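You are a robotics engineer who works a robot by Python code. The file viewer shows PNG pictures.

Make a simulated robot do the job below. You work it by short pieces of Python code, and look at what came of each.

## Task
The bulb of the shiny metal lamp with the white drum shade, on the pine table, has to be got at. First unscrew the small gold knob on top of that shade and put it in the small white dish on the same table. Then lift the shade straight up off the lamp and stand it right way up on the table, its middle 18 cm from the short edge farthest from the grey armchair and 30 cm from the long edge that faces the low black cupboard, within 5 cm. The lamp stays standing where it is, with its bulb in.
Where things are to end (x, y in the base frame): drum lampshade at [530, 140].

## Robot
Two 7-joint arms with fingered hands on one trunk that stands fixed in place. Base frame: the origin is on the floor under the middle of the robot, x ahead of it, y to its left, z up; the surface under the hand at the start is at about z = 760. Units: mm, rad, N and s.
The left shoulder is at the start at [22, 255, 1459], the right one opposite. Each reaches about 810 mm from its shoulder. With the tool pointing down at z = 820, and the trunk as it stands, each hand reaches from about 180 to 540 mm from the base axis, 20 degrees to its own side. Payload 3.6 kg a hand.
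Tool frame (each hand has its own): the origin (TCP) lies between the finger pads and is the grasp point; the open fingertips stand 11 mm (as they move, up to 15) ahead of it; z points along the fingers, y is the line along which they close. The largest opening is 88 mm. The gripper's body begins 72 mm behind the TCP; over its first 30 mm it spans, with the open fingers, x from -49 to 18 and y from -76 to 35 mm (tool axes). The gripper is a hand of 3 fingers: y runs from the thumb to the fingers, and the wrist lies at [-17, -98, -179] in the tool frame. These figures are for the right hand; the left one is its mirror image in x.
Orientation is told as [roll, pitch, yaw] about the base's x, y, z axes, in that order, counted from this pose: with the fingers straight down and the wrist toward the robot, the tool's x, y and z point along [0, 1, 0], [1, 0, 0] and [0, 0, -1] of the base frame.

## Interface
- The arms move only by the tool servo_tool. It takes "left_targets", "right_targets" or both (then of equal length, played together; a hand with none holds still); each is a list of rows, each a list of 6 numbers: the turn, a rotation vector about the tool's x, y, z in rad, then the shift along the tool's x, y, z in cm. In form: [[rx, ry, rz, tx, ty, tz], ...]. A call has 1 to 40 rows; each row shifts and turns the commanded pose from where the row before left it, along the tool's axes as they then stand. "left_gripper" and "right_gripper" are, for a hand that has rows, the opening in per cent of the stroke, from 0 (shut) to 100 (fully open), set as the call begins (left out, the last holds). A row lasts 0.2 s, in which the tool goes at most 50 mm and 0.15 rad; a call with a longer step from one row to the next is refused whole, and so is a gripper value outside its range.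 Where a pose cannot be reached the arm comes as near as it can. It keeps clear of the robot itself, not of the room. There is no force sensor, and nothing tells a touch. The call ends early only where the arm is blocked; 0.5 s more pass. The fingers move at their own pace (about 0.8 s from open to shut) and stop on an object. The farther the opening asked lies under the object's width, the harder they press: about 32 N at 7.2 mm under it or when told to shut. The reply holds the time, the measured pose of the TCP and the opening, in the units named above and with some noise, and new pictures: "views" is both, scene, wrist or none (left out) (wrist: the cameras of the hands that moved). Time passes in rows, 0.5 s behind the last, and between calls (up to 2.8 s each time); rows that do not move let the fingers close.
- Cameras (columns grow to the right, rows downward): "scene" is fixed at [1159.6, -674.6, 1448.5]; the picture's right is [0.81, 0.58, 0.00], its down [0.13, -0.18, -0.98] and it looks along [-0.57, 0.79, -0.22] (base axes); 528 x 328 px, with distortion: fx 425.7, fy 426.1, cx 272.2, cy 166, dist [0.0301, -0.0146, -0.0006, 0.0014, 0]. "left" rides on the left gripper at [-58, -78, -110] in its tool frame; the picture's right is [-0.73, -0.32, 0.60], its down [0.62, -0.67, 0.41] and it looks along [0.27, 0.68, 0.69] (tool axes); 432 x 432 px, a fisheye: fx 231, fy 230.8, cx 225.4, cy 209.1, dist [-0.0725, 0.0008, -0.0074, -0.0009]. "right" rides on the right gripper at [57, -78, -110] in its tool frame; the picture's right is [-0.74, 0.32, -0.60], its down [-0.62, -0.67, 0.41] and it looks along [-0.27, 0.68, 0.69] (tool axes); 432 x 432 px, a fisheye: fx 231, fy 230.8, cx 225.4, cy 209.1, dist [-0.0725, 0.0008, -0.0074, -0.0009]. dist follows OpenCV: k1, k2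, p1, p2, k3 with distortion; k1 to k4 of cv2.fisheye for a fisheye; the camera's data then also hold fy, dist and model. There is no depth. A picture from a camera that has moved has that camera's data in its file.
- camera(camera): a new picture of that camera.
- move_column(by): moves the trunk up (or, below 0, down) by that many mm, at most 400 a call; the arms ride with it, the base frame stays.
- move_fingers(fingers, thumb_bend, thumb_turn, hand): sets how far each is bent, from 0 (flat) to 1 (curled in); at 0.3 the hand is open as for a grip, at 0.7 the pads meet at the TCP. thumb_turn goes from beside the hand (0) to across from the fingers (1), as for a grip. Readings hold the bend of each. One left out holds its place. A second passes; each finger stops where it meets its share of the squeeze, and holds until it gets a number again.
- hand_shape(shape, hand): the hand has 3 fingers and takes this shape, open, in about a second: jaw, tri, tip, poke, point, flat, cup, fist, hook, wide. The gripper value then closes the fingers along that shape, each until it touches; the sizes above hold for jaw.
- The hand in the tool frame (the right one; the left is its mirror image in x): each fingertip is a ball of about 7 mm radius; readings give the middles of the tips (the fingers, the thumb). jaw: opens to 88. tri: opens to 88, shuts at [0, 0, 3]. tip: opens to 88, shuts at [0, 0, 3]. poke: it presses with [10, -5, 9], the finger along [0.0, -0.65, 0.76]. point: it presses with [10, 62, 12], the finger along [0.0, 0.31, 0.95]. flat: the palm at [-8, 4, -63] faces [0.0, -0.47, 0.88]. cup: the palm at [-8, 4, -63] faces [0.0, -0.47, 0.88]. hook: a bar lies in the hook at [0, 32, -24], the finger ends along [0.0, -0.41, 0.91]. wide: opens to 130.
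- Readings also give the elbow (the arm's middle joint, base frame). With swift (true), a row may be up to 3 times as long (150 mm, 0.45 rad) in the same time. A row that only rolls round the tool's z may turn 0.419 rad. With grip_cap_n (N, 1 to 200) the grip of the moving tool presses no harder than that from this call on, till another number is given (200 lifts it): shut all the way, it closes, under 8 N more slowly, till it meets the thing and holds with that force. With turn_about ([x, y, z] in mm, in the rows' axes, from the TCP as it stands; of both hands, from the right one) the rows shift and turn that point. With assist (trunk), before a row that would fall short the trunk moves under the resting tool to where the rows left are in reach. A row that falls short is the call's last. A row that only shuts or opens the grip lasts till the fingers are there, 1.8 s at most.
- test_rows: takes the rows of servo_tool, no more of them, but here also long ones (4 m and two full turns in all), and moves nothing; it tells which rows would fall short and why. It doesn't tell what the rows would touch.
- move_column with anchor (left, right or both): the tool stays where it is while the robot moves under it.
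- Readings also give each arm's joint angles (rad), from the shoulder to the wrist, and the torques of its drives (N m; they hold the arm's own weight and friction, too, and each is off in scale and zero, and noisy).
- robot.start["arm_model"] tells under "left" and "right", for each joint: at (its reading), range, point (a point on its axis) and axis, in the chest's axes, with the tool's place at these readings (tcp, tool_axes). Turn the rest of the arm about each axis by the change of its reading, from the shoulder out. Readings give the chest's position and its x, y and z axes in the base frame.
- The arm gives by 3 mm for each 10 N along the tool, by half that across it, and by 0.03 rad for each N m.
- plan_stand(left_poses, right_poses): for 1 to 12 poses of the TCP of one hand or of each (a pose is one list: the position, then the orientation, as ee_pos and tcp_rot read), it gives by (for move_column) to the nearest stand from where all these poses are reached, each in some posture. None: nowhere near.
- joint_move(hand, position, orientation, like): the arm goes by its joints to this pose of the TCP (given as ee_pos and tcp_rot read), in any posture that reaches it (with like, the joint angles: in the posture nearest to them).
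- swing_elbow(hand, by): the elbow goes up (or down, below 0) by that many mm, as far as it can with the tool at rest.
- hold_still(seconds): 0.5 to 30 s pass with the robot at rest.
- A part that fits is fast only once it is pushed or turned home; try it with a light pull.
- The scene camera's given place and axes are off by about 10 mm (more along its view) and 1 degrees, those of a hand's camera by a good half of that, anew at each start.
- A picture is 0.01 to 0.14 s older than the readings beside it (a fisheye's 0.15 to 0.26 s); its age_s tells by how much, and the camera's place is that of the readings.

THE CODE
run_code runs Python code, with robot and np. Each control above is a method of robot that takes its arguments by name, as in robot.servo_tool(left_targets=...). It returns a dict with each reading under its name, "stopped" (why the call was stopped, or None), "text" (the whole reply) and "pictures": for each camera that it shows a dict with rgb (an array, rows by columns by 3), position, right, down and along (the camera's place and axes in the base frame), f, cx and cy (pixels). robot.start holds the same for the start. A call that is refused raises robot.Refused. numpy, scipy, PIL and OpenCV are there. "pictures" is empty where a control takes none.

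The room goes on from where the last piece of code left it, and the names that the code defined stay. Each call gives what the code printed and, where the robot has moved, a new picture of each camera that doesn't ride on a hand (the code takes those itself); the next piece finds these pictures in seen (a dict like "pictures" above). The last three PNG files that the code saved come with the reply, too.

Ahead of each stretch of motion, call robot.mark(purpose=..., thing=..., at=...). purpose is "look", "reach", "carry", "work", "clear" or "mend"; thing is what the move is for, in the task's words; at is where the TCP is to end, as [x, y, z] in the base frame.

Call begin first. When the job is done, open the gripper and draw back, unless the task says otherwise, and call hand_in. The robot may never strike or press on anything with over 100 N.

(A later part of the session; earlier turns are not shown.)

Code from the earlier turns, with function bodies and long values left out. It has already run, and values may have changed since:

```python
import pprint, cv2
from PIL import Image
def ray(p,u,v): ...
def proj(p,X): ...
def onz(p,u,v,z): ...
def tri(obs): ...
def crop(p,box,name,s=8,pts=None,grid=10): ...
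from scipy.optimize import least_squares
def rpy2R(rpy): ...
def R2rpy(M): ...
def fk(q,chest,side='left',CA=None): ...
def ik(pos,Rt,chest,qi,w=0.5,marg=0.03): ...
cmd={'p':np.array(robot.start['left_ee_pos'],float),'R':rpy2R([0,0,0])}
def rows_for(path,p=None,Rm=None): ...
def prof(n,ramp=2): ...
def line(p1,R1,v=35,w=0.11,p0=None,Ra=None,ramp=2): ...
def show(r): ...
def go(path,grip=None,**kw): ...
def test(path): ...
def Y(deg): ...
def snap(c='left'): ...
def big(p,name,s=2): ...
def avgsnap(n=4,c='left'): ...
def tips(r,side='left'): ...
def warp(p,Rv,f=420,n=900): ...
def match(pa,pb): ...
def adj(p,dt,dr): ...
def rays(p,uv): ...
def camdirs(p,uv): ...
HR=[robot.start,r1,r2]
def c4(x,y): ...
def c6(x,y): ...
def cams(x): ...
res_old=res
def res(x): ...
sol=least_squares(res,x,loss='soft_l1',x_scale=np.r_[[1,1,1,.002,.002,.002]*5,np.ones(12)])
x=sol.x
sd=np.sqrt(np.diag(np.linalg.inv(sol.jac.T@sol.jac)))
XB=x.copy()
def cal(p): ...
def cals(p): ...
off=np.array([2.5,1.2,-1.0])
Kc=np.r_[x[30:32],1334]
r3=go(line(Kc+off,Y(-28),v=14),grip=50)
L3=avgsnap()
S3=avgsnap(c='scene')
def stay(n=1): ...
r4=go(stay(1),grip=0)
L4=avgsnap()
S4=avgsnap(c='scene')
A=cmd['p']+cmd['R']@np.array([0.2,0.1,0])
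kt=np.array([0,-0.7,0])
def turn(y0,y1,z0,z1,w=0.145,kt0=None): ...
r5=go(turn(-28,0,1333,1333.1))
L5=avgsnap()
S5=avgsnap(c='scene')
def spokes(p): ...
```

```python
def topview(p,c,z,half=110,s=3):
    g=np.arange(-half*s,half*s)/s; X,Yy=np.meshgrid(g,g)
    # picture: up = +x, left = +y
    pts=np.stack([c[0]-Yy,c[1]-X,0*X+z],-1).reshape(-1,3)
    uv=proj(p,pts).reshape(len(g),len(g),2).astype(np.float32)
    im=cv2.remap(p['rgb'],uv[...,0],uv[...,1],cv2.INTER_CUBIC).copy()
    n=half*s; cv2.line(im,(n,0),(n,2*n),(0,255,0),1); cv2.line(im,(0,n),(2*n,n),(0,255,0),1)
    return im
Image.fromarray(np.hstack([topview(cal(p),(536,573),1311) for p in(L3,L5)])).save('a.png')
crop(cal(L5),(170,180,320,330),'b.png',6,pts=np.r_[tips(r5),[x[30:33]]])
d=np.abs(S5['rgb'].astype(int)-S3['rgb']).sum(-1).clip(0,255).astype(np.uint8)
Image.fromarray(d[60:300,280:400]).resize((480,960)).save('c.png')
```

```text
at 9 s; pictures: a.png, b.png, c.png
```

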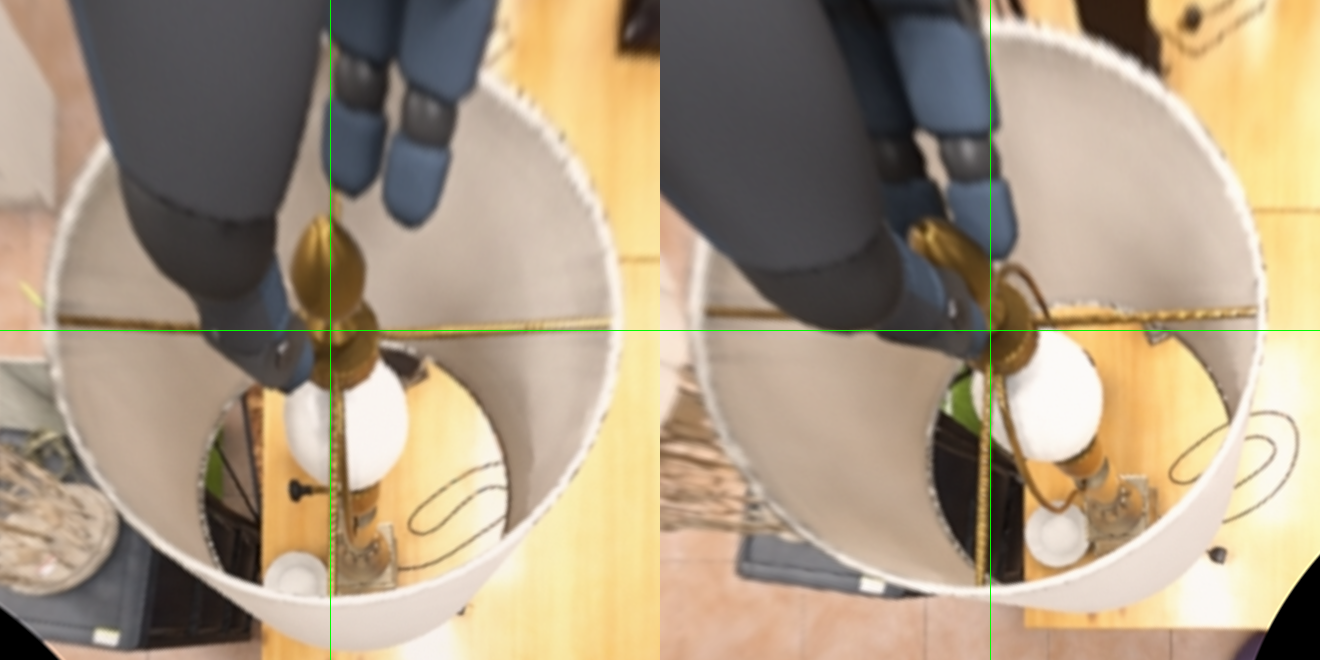

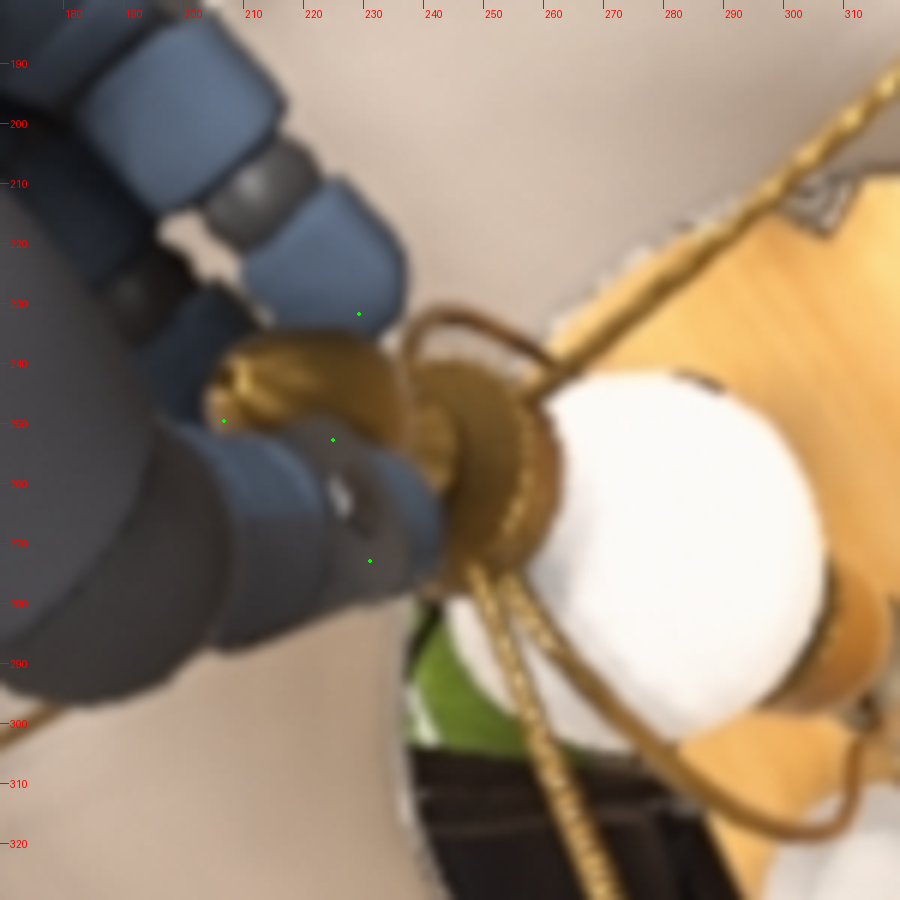

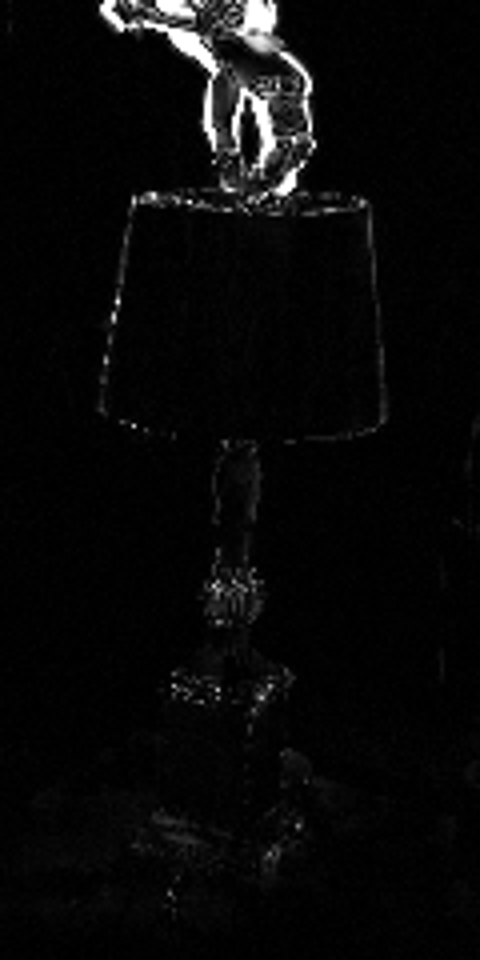

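```python
kt=np.array([0,-0.5,0])
r6=go(turn(0,108,1333.1,1333.5))
L6=avgsnap(); S6=avgsnap(c='scene')
def rep(Lp,Sp,r):
    Image.fromarray(np.hstack([topview(cal(Lp),(536,573),1311),np.array(Image.fromarray(Lp['rgb']).crop((185,205,275,295)).resize((660,660),Image.BICUBIC))])).save('a.png')
    d=np.abs(Sp['rgb'].astype(int)-S3['rgb']).sum(-1).clip(0,255).astype(np.uint8)
    a=np.array(Image.fromarray(Sp['rgb'][60:300,280:400]).resize((480,960),Image.BICUBIC)); b=np.array(Image.fromarray(d[60:300,280:400]).resize((480,960)).convert('RGB'))
    Image.fromarray(np.hstack([a,b])).save('b.png')
rep(L6,S6,r6)
```

```text
t 12.6 stopped None pos [536.3, 574.0, 1334.4] rot [0.0, -0.002, 1.885] w 9.7 cmd [ 538.5  574.9 1333.5] [0.    0.    1.885]
  q [-1.052, 2.538, 0.433, 0.852, 1.815, -1.489, 1.876] tq [12.02, 5.57, 2.95, -3.96, 0.21, 0.37, -0.01] elbow [264.9, 421.2, 1565.4] chest [5.4, 1.4, 1456.7] tips [[-10.2, 10.8, 2.8], [10.7, 10.9, 3.1], [-0.9, -16.2, 1.5]]
cam [ 614.   516.8 1445.5] [0. 0. 0.]
cam [1159.6 -674.6 1448.5] [0. 0. 0.]
at 13 s; pictures: scene, a.png, b.png
```

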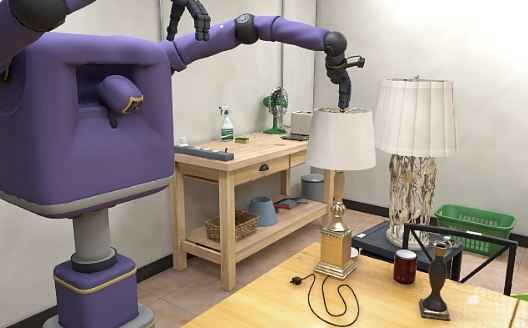

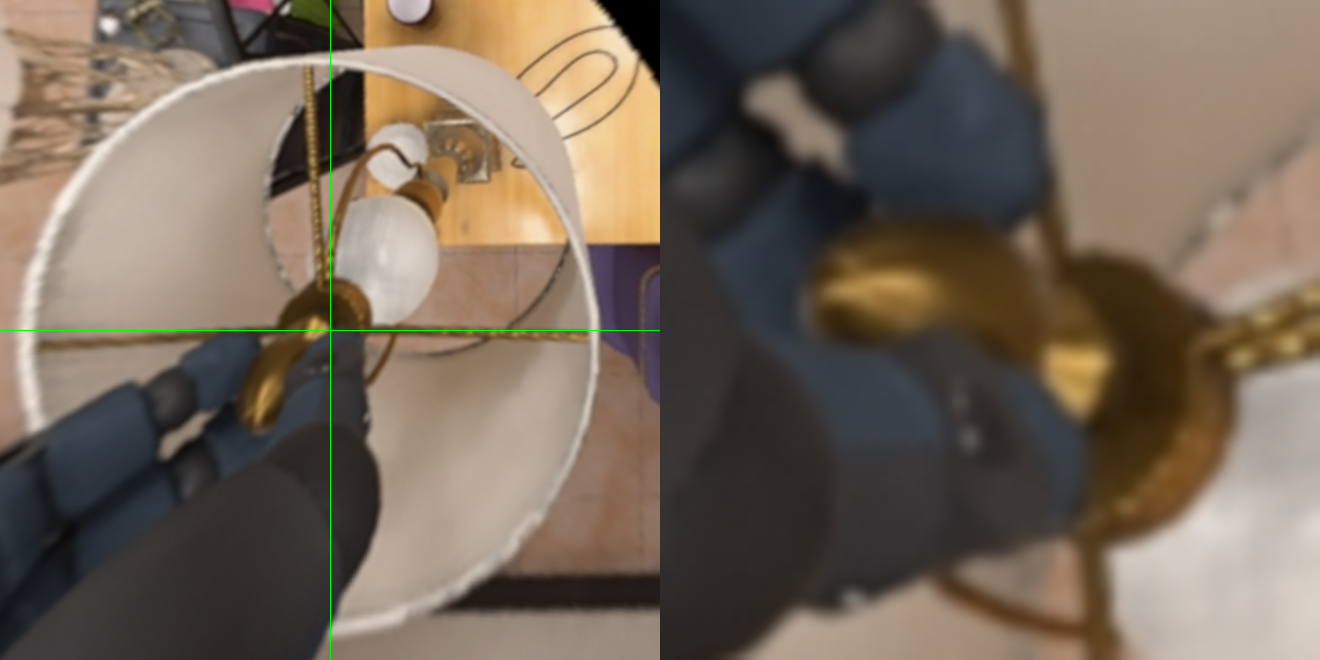

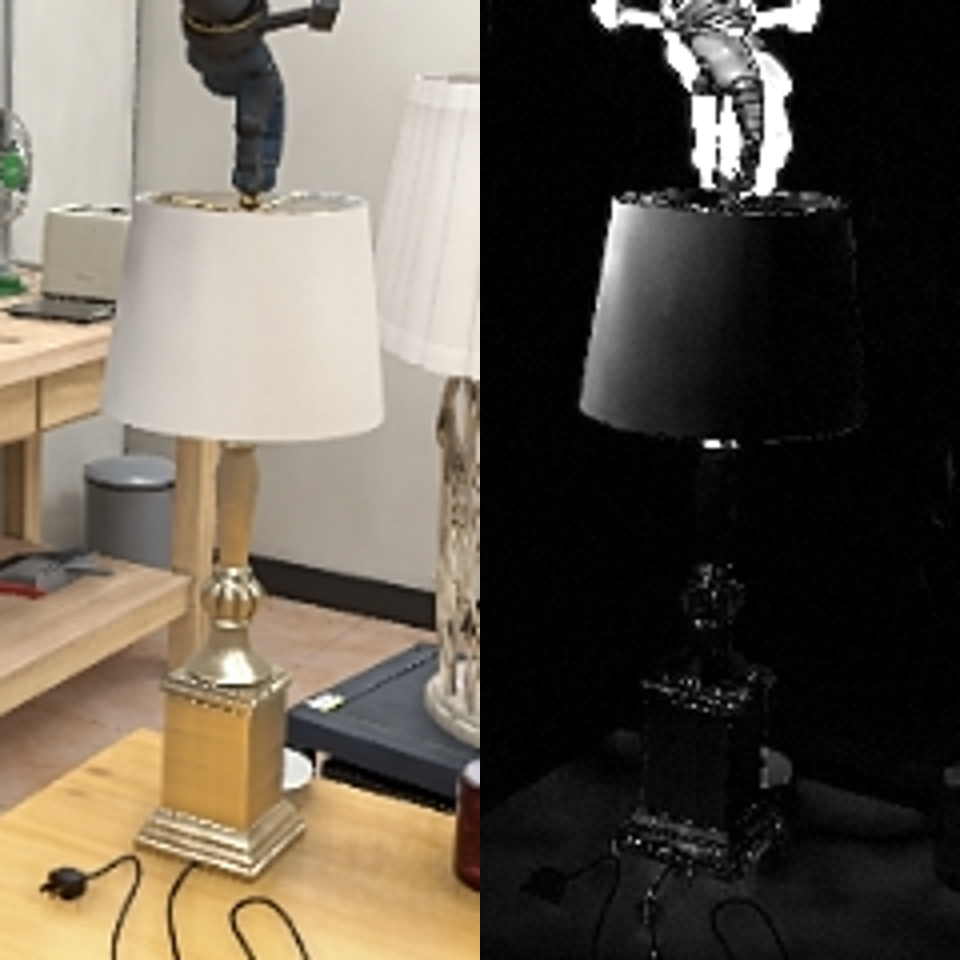

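```python
def roll(y0,y1,w=0.3):
    n=1
    while np.diff(np.r_[0,prof(n)]).max()*abs(np.radians(y1-y0))>w: n+=1
    return [(cmd['p'].copy(),Y(y0+(y1-y0)*t)) for t in prof(n)]
r7=go(stay(2)+roll(108,-28),grip=45)
L7=avgsnap(); S7=avgsnap(c='scene')
def side(ps,box,s,name):
    Image.fromarray(np.hstack([np.array(Image.fromarray(p['rgb']).crop(box).resize(((box[2]-box[0])*s,(box[3]-box[1])*s),Image.BICUBIC)) for p in ps])).save(name)
side([L3,L7],(190,210,280,300),7,'a.png'); side([S3,S7],(325,90,360,120),18,'b.png')
```

```text
t 16.5 stopped None pos [534.6, 574.3, 1335.1] rot [-0.002, 0.001, -0.493] w 39.7 cmd [ 538.5  574.9 1333.5] [ 0.      0.     -0.4887]
  q [-1.15, 2.091, 0.969, 0.789, 2.389, -1.126, -0.944] tq [10.0, 4.97, 4.08, -2.24, 0.39, 0.33, -0.07] elbow [191.3, 513.8, 1509.8] chest [5.5, 1.8, 1456.7] tips [[-10.5, 27.6, 3.2], [10.0, 27.3, 3.2], [-0.2, -28.2, 1.8]]
cam [ 440.   560.8 1443.8] [0. 0. 0.]
cam [1159.6 -674.6 1448.5] [0. 0. 0.]
at 16 s; pictures: scene, a.png, b.png
```

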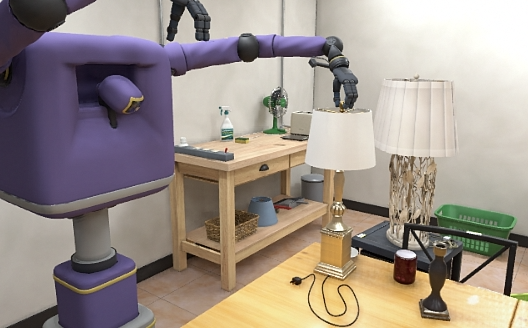

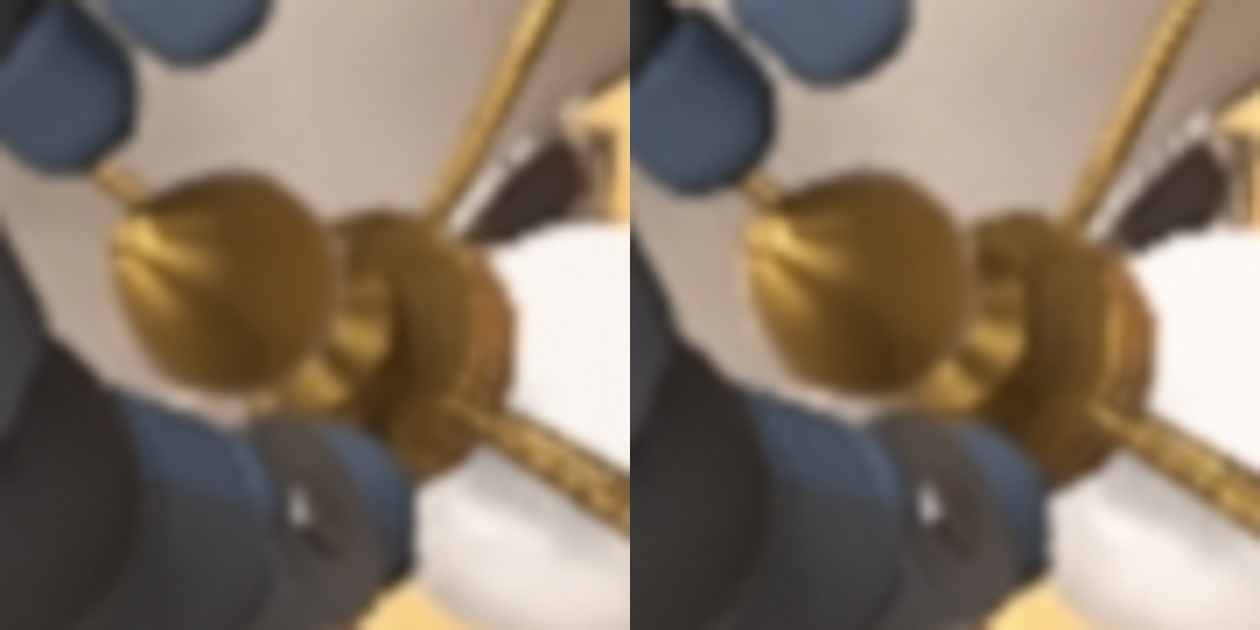

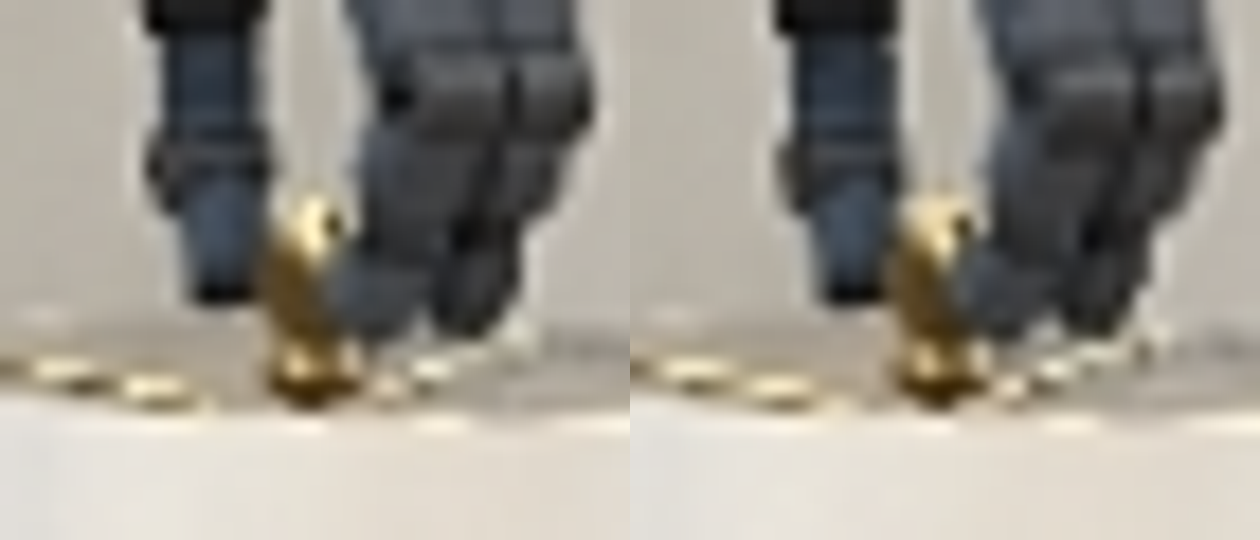

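```python
from scipy.ndimage import map_coordinates, gaussian_filter
def shift(pa,pb,mask,g=(0,0)):
    a=gaussian_filter(pa['rgb'].astype(float),(.6,.6,0)); b=gaussian_filter(pb['rgb'].astype(float),(.6,.6,0)); v,u=np.nonzero(mask)
    def f(d): return np.concatenate([map_coordinates(b[...,c],[v+d[1],u+d[0]],order=1)*d[2]-a[v,u,c] for c in range(3)])
    return least_squares(f,[g[0]+.1,g[1]+.1,1],loss='soft_l1',f_scale=10).x[:2]
vv,uu=np.mgrid[:432,:432]
mk=(np.hypot(uu-222,vv-250)<19)&(np.hypot(uu-222,vv-250)>12)&(uu<222)&(vv>241)&(vv<262)|((np.hypot(uu-224,vv-234.5)<4.5))
mh=(np.hypot(uu-243.5,vv-259)<23)&(np.hypot(uu-243.5,vv-259)>15)&(uu>246)&(vv<274)
print('knob',shift(L3,L7,mk),'hub',shift(L3,L7,mh))
print('px per mm up',proj(L3,[536,573,1333])-proj(L3,[536,573,1332]))
kt=np.array([0,-0.4,0])
r8=go(stay(3)+turn(-28,108,1333.6,1335.0),grip=0)
L8=avgsnap(); S8=avgsnap(c='scene'); rep(L8,S8,r8); side([L6,L8],(190,210,280,300),7,'c.png')
print('hub',shift(L6,L8,mh))
```

```text
knob [ 0.495  -0.0733] hub [1.294  0.8102]
px per mm up [[-0.9198 -0.406 ]]
t 22.2 stopped None pos [536.2, 574.2, 1334.8] rot [0.004, 0.004, 1.886] w 11.0 cmd [ 538.5  574.8 1335. ] [0.    0.    1.885]
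  q [-1.056, 2.538, 0.433, 0.843, 1.822, -1.489, 1.868] tq [15.17, 4.84, 2.94, -5.58, -0.67, 0.11, 0.1] elbow [266.5, 422.8, 1565.8] chest [7.9, 1.1, 1458.3] tips [[-10.2, 11.7, 3.1], [10.0, 11.1, 2.9], [0.8, -15.7, 1.8]]
cam [ 616.6  517.4 1444.9] [0. 0. 0.]
cam [1159.6 -674.6 1448.5] [0. 0. 0.]
hub [-0.0373 -0.9316]
at 22 s; pictures: scene, a.png, b.png, c.png
```

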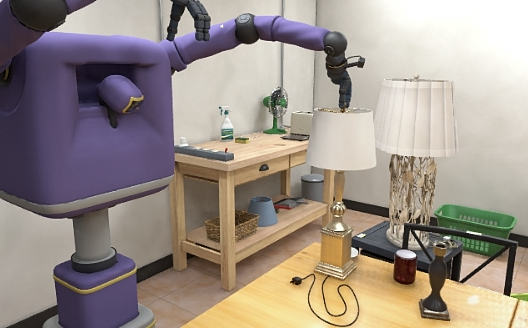

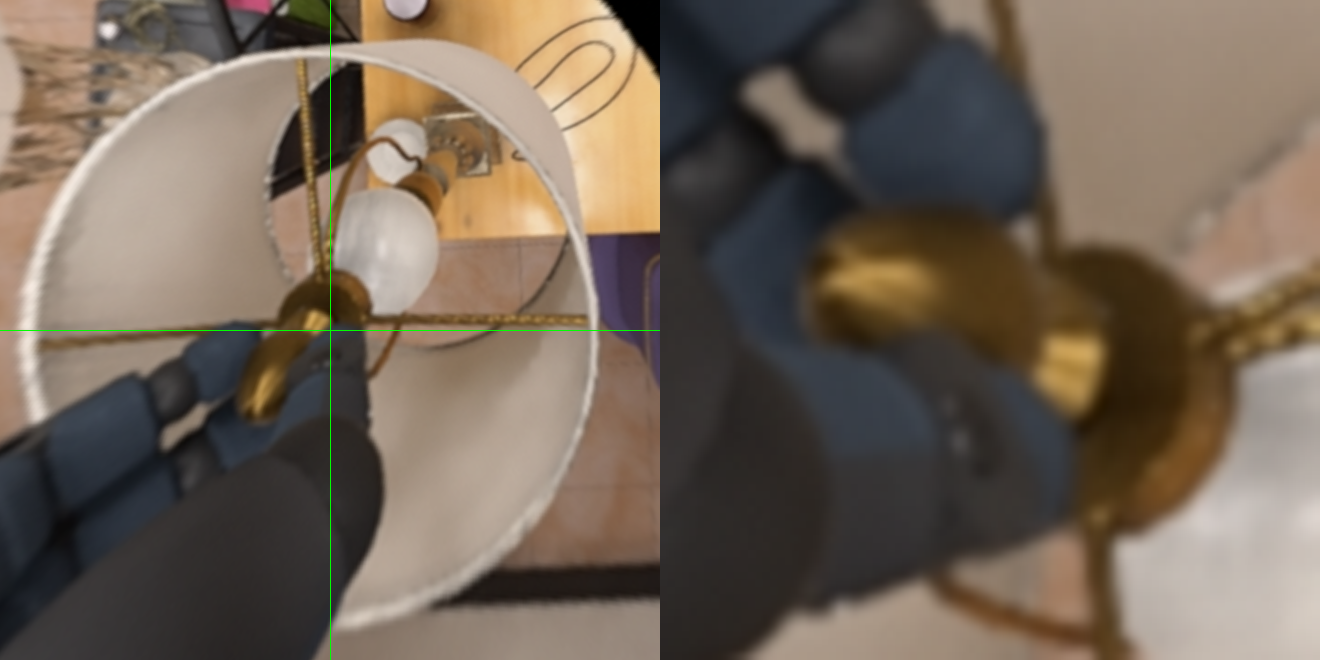

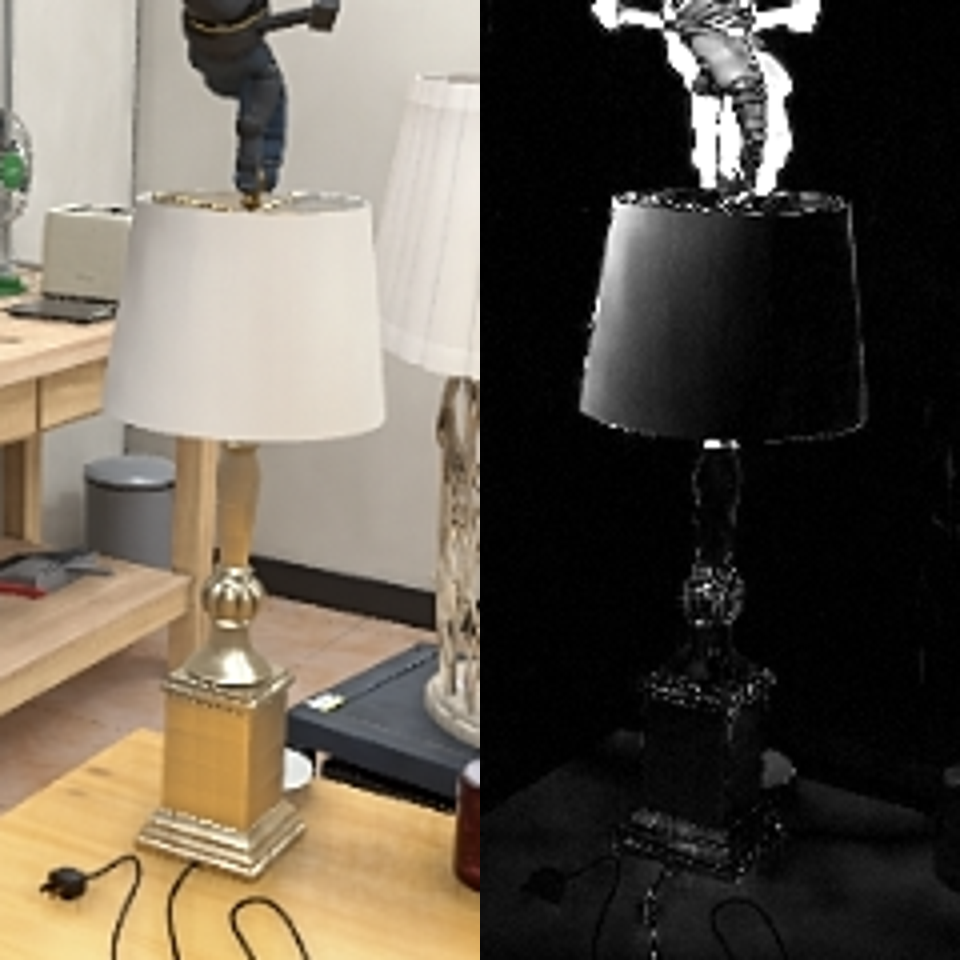

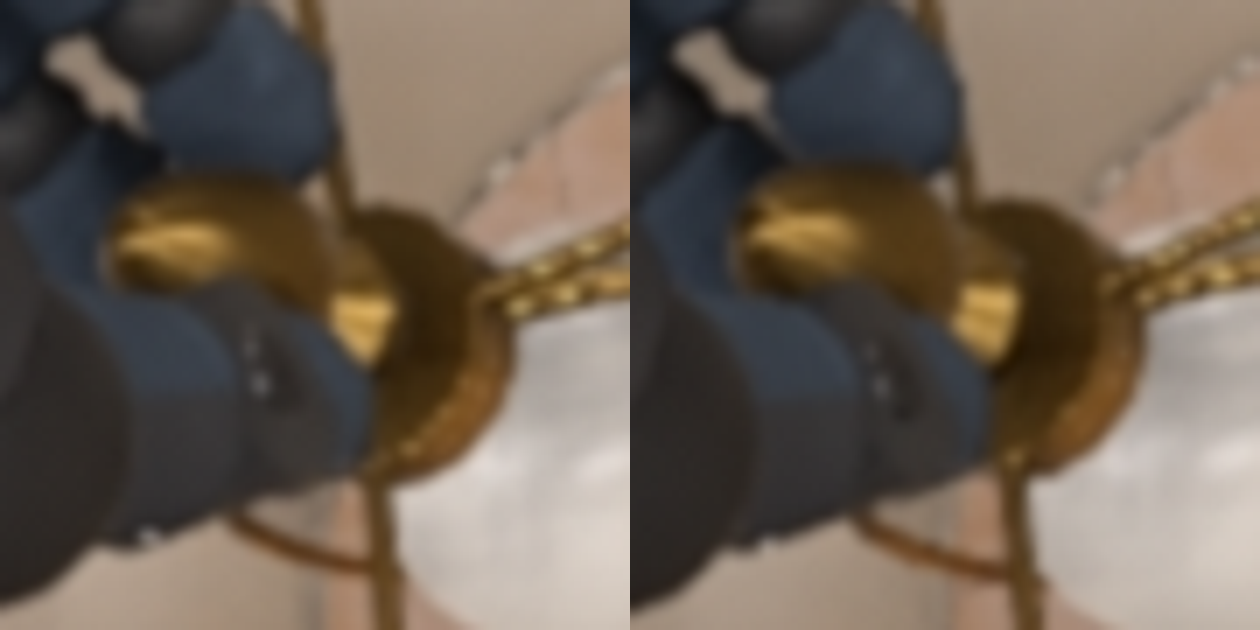

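```python
def back(z,y0=108,y1=-28):
    p=cmd['p'].copy(); p[2]=z
    path=[(p,cmd['R'].copy()),(p,cmd['R'].copy())]+[(p,Rm) for _,Rm in roll(y0,y1)]
    return go(path,grip=45)
r9=back(1334.2)
L9=avgsnap(); S9=avgsnap(c='scene')
side([L3,L7,L9],(190,210,280,300),5,'a.png'); side([S3,S9],(300,220,370,290),9,'b.png')
print('knob',shift(L3,L9,mk),'hub',shift(L3,L9,mh))
Image.fromarray(np.hstack([topview(cal(p),(536,573),1311) for p in(L3,L9)])).save('c.png')
```

```text
t 26.0 stopped None pos [536.9, 574.5, 1335.3] rot [-0.004, -0.003, -0.491] w 40.6 cmd [ 538.5  574.8 1334.2] [ 0.      0.     -0.4887]
  q [-1.157, 2.096, 0.974, 0.777, 2.395, -1.129, -0.946] tq [10.42, 4.5, 3.82, -1.71, 0.42, 0.48, -0.02] elbow [191.1, 512.5, 1515.3] chest [7.5, 1.3, 1458.3] tips [[-9.6, 27.4, 2.6], [10.3, 27.2, 3.5], [1.0, -29.1, 2.0]]
cam [ 441.3  561.  1446.1] [0. 0. 0.]
cam [1159.6 -674.6 1448.5] [0. 0. 0.]
knob [2.5488 0.3947] hub [3.3961 1.0978]
at 26 s; pictures: scene, a.png, b.png, c.png
```

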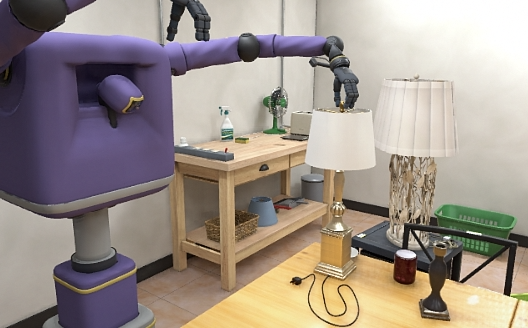

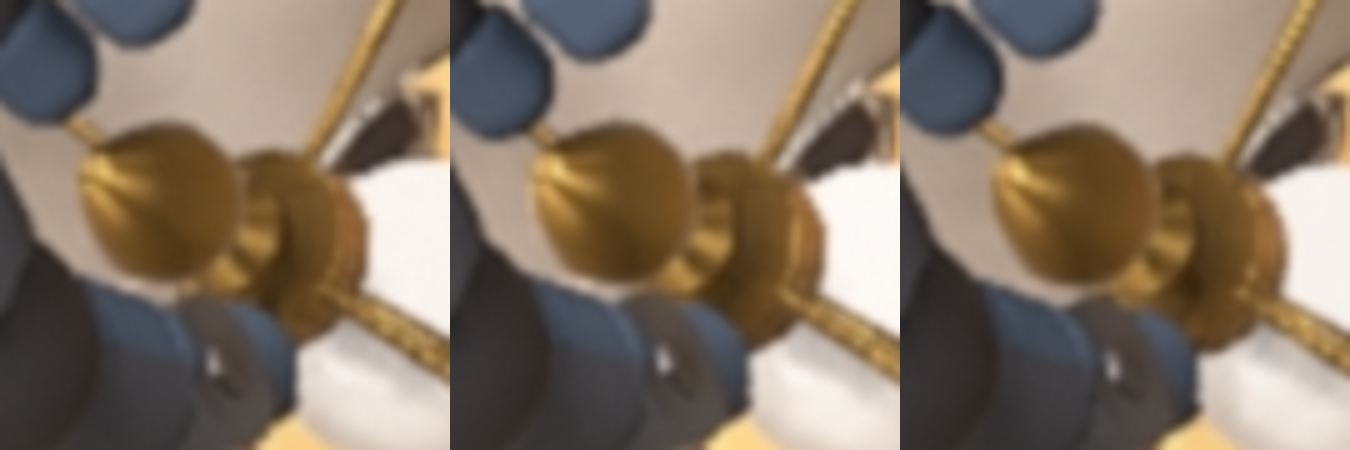

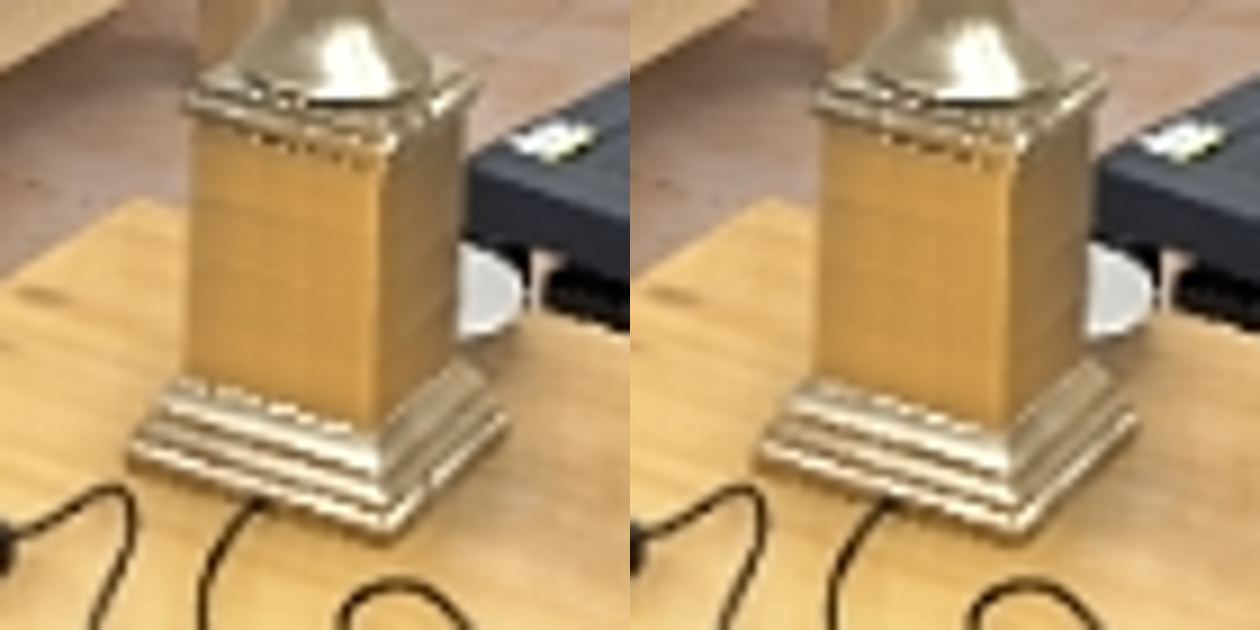

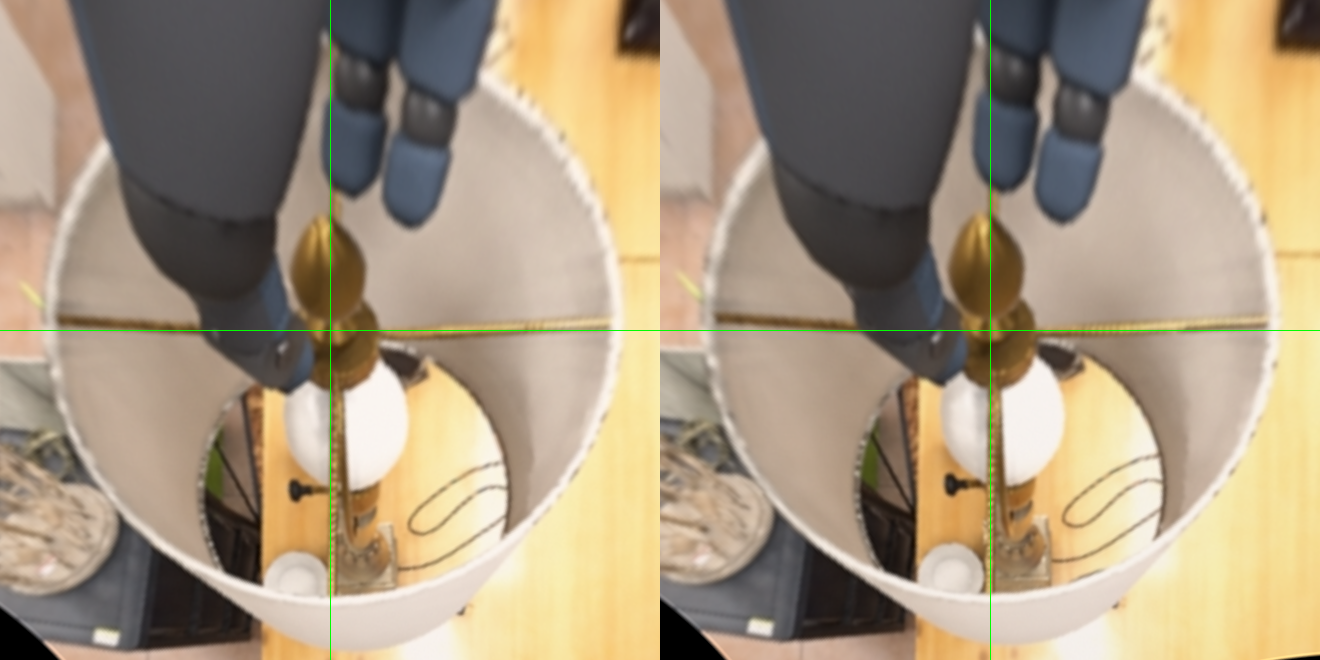

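```python
A[0]-=1.0
def stroke(z0,rise=0.5,pull=1.6,y0=-28,y1=108):
    p=turn(y0,y1,z0,z0+rise)
    first=(np.r_[A[:2],z0]-Y(y0)@kt,Y(y0))
    p[-1]=(p[-1][0]+[0,0,pull*.5],p[-1][1]); p.append((p[-1][0]+[0,0,pull*.5],p[-1][1]))
    return go([first]*3+p,grip=0)
r10=stroke(1334.2)
L10=avgsnap(); S10=avgsnap(c='scene'); rep(L10,S10,r10); side([L6,L10],(190,210,280,300),7,'c.png')
print('hub',shift(L6,L10,mh),'knob',shift(L6,L10,mk))
```

```text
t 32.3 stopped None pos [534.8, 575.9, 1334.6] rot [0.004, 0.003, 1.889] w 9.2 cmd [ 537.5  574.8 1336.3] [0.    0.    1.885]
  q [-1.056, 2.525, 0.461, 0.85, 1.792, -1.504, 1.873] tq [15.09, 5.0, 2.38, -5.45, -0.96, 0.24, -0.01] elbow [264.2, 422.3, 1559.5] chest [6.6, 2.1, 1457.0] tips [[-9.9, 11.5, 2.7], [10.2, 11.4, 3.1], [-0.2, -16.0, 1.2]]
cam [ 614.5  519.  1444.8] [0. 0. 0.]
cam [1159.6 -674.6 1448.5] [0. 0. 0.]
hub [1.1466 0.414 ] knob [-0.0393  0.045 ]
at 32 s; pictures: scene, a.png, b.png, c.png
```

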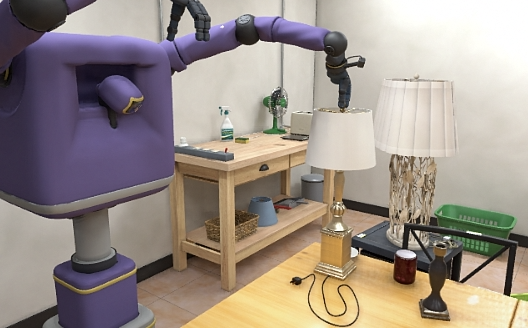

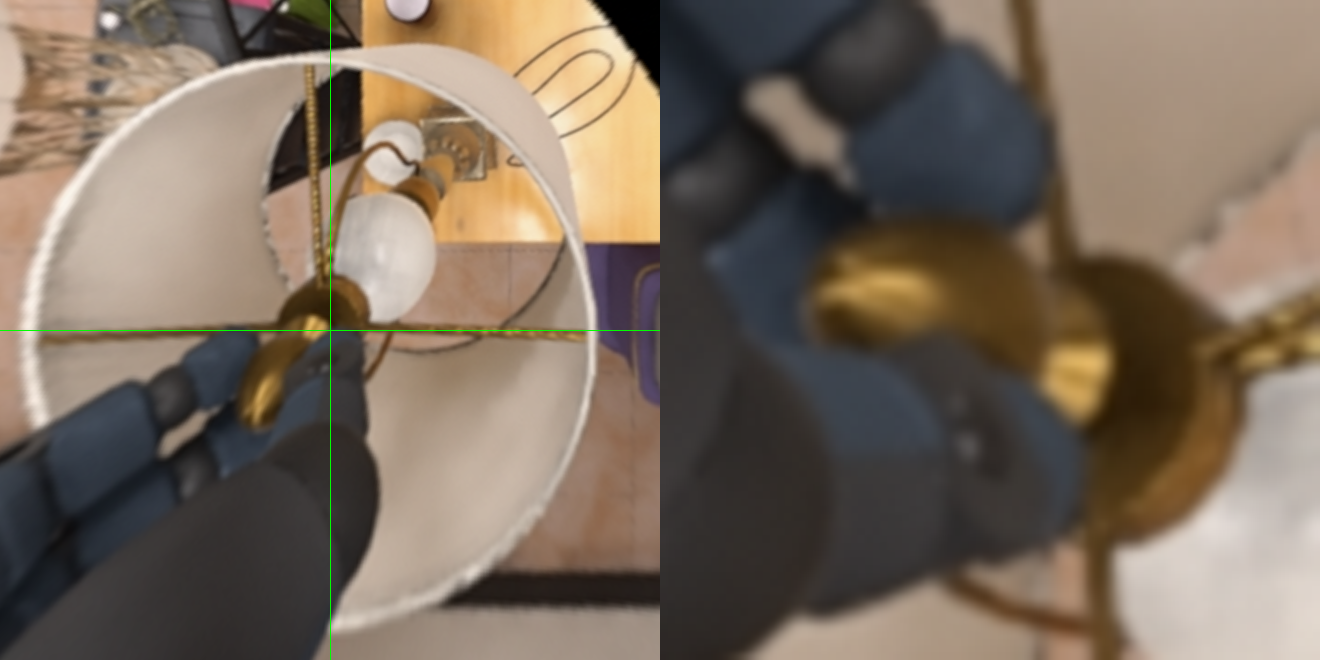

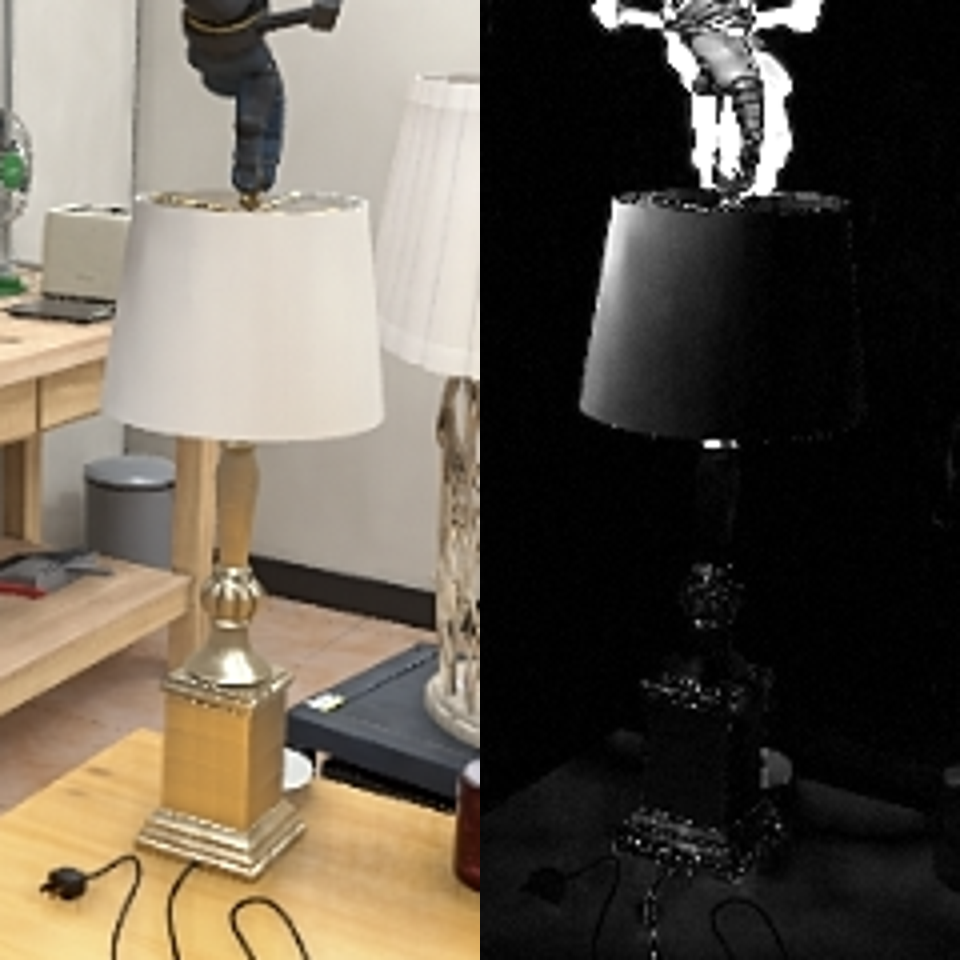

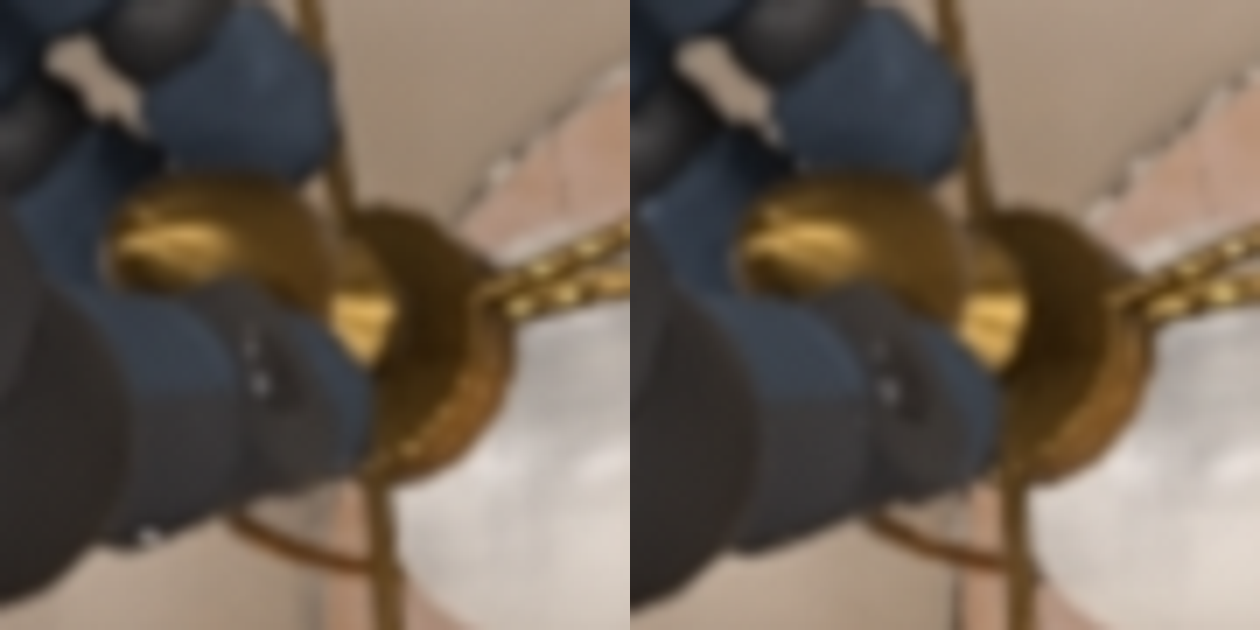

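```python
r11=back(1334.8)
L11=avgsnap(); print('knob',shift(L3,L11,mk,(2,0)),'hub',shift(L3,L11,mh,(3,1)))
d=shift(L3,L11,mk,(2,0))
if np.hypot(*d)<4.5:
    r12=stroke(1334.8)
    L12=avgsnap(); S12=avgsnap(c='scene'); rep(L12,S12,r12); side([L6,L12],(190,210,280,300),7,'c.png')
    print('hub',shift(L6,L12,mh,(1,.5)),'knob',shift(L6,L12,mk))
else: side([L3,L11],(190,210,280,300),7,'c.png')
```

```text
t 35.3 stopped None pos [534.4, 574.5, 1336.0] rot [-0.002, -0.006, -0.49] w 39.6 cmd [ 537.5  574.8 1334.8] [ 0.      0.     -0.4887]
  q [-1.15, 2.086, 0.976, 0.789, 2.388, -1.129, -0.942] tq [10.19, 4.45, 3.98, -1.93, 0.4, 0.55, -0.03] elbow [187.2, 514.3, 1511.1] chest [6.8, 2.3, 1457.3] tips [[-10.6, 27.0, 3.8], [9.6, 26.8, 3.1], [-0.1, -28.6, 3.1]]
cam [ 437.9  561.4 1444.6] [0. 0. 0.]
knob [ 0.936  -1.8257] hub [ 1.725  -0.5478]
t 41.4 stopped None pos [534.4, 576.2, 1335.1] rot [0.005, 0.004, 1.882] w 8.5 cmd [ 537.5  574.8 1336.9] [0.    0.    1.885]
  q [-1.054, 2.517, 0.475, 0.859, 1.778, -1.506, 1.873] tq [16.21, 4.72, 2.79, -4.92, -0.98, 0.25, 0.06] elbow [262.9, 426.8, 1562.5] chest [6.8, 2.8, 1457.4] tips [[-10.4, 9.7, 3.7], [10.0, 9.8, 4.0], [-0.7, -17.0, 1.9]]
cam [ 613.2  519.7 1445.9] [0. 0. 0.]
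cam [1159.6 -674.6 1448.5] [0. 0. 0.]
hub [1.1399 0.4142] knob [-0.5144 -0.1079]
at 41 s; pictures: scene, a.png, b.png, c.png
```

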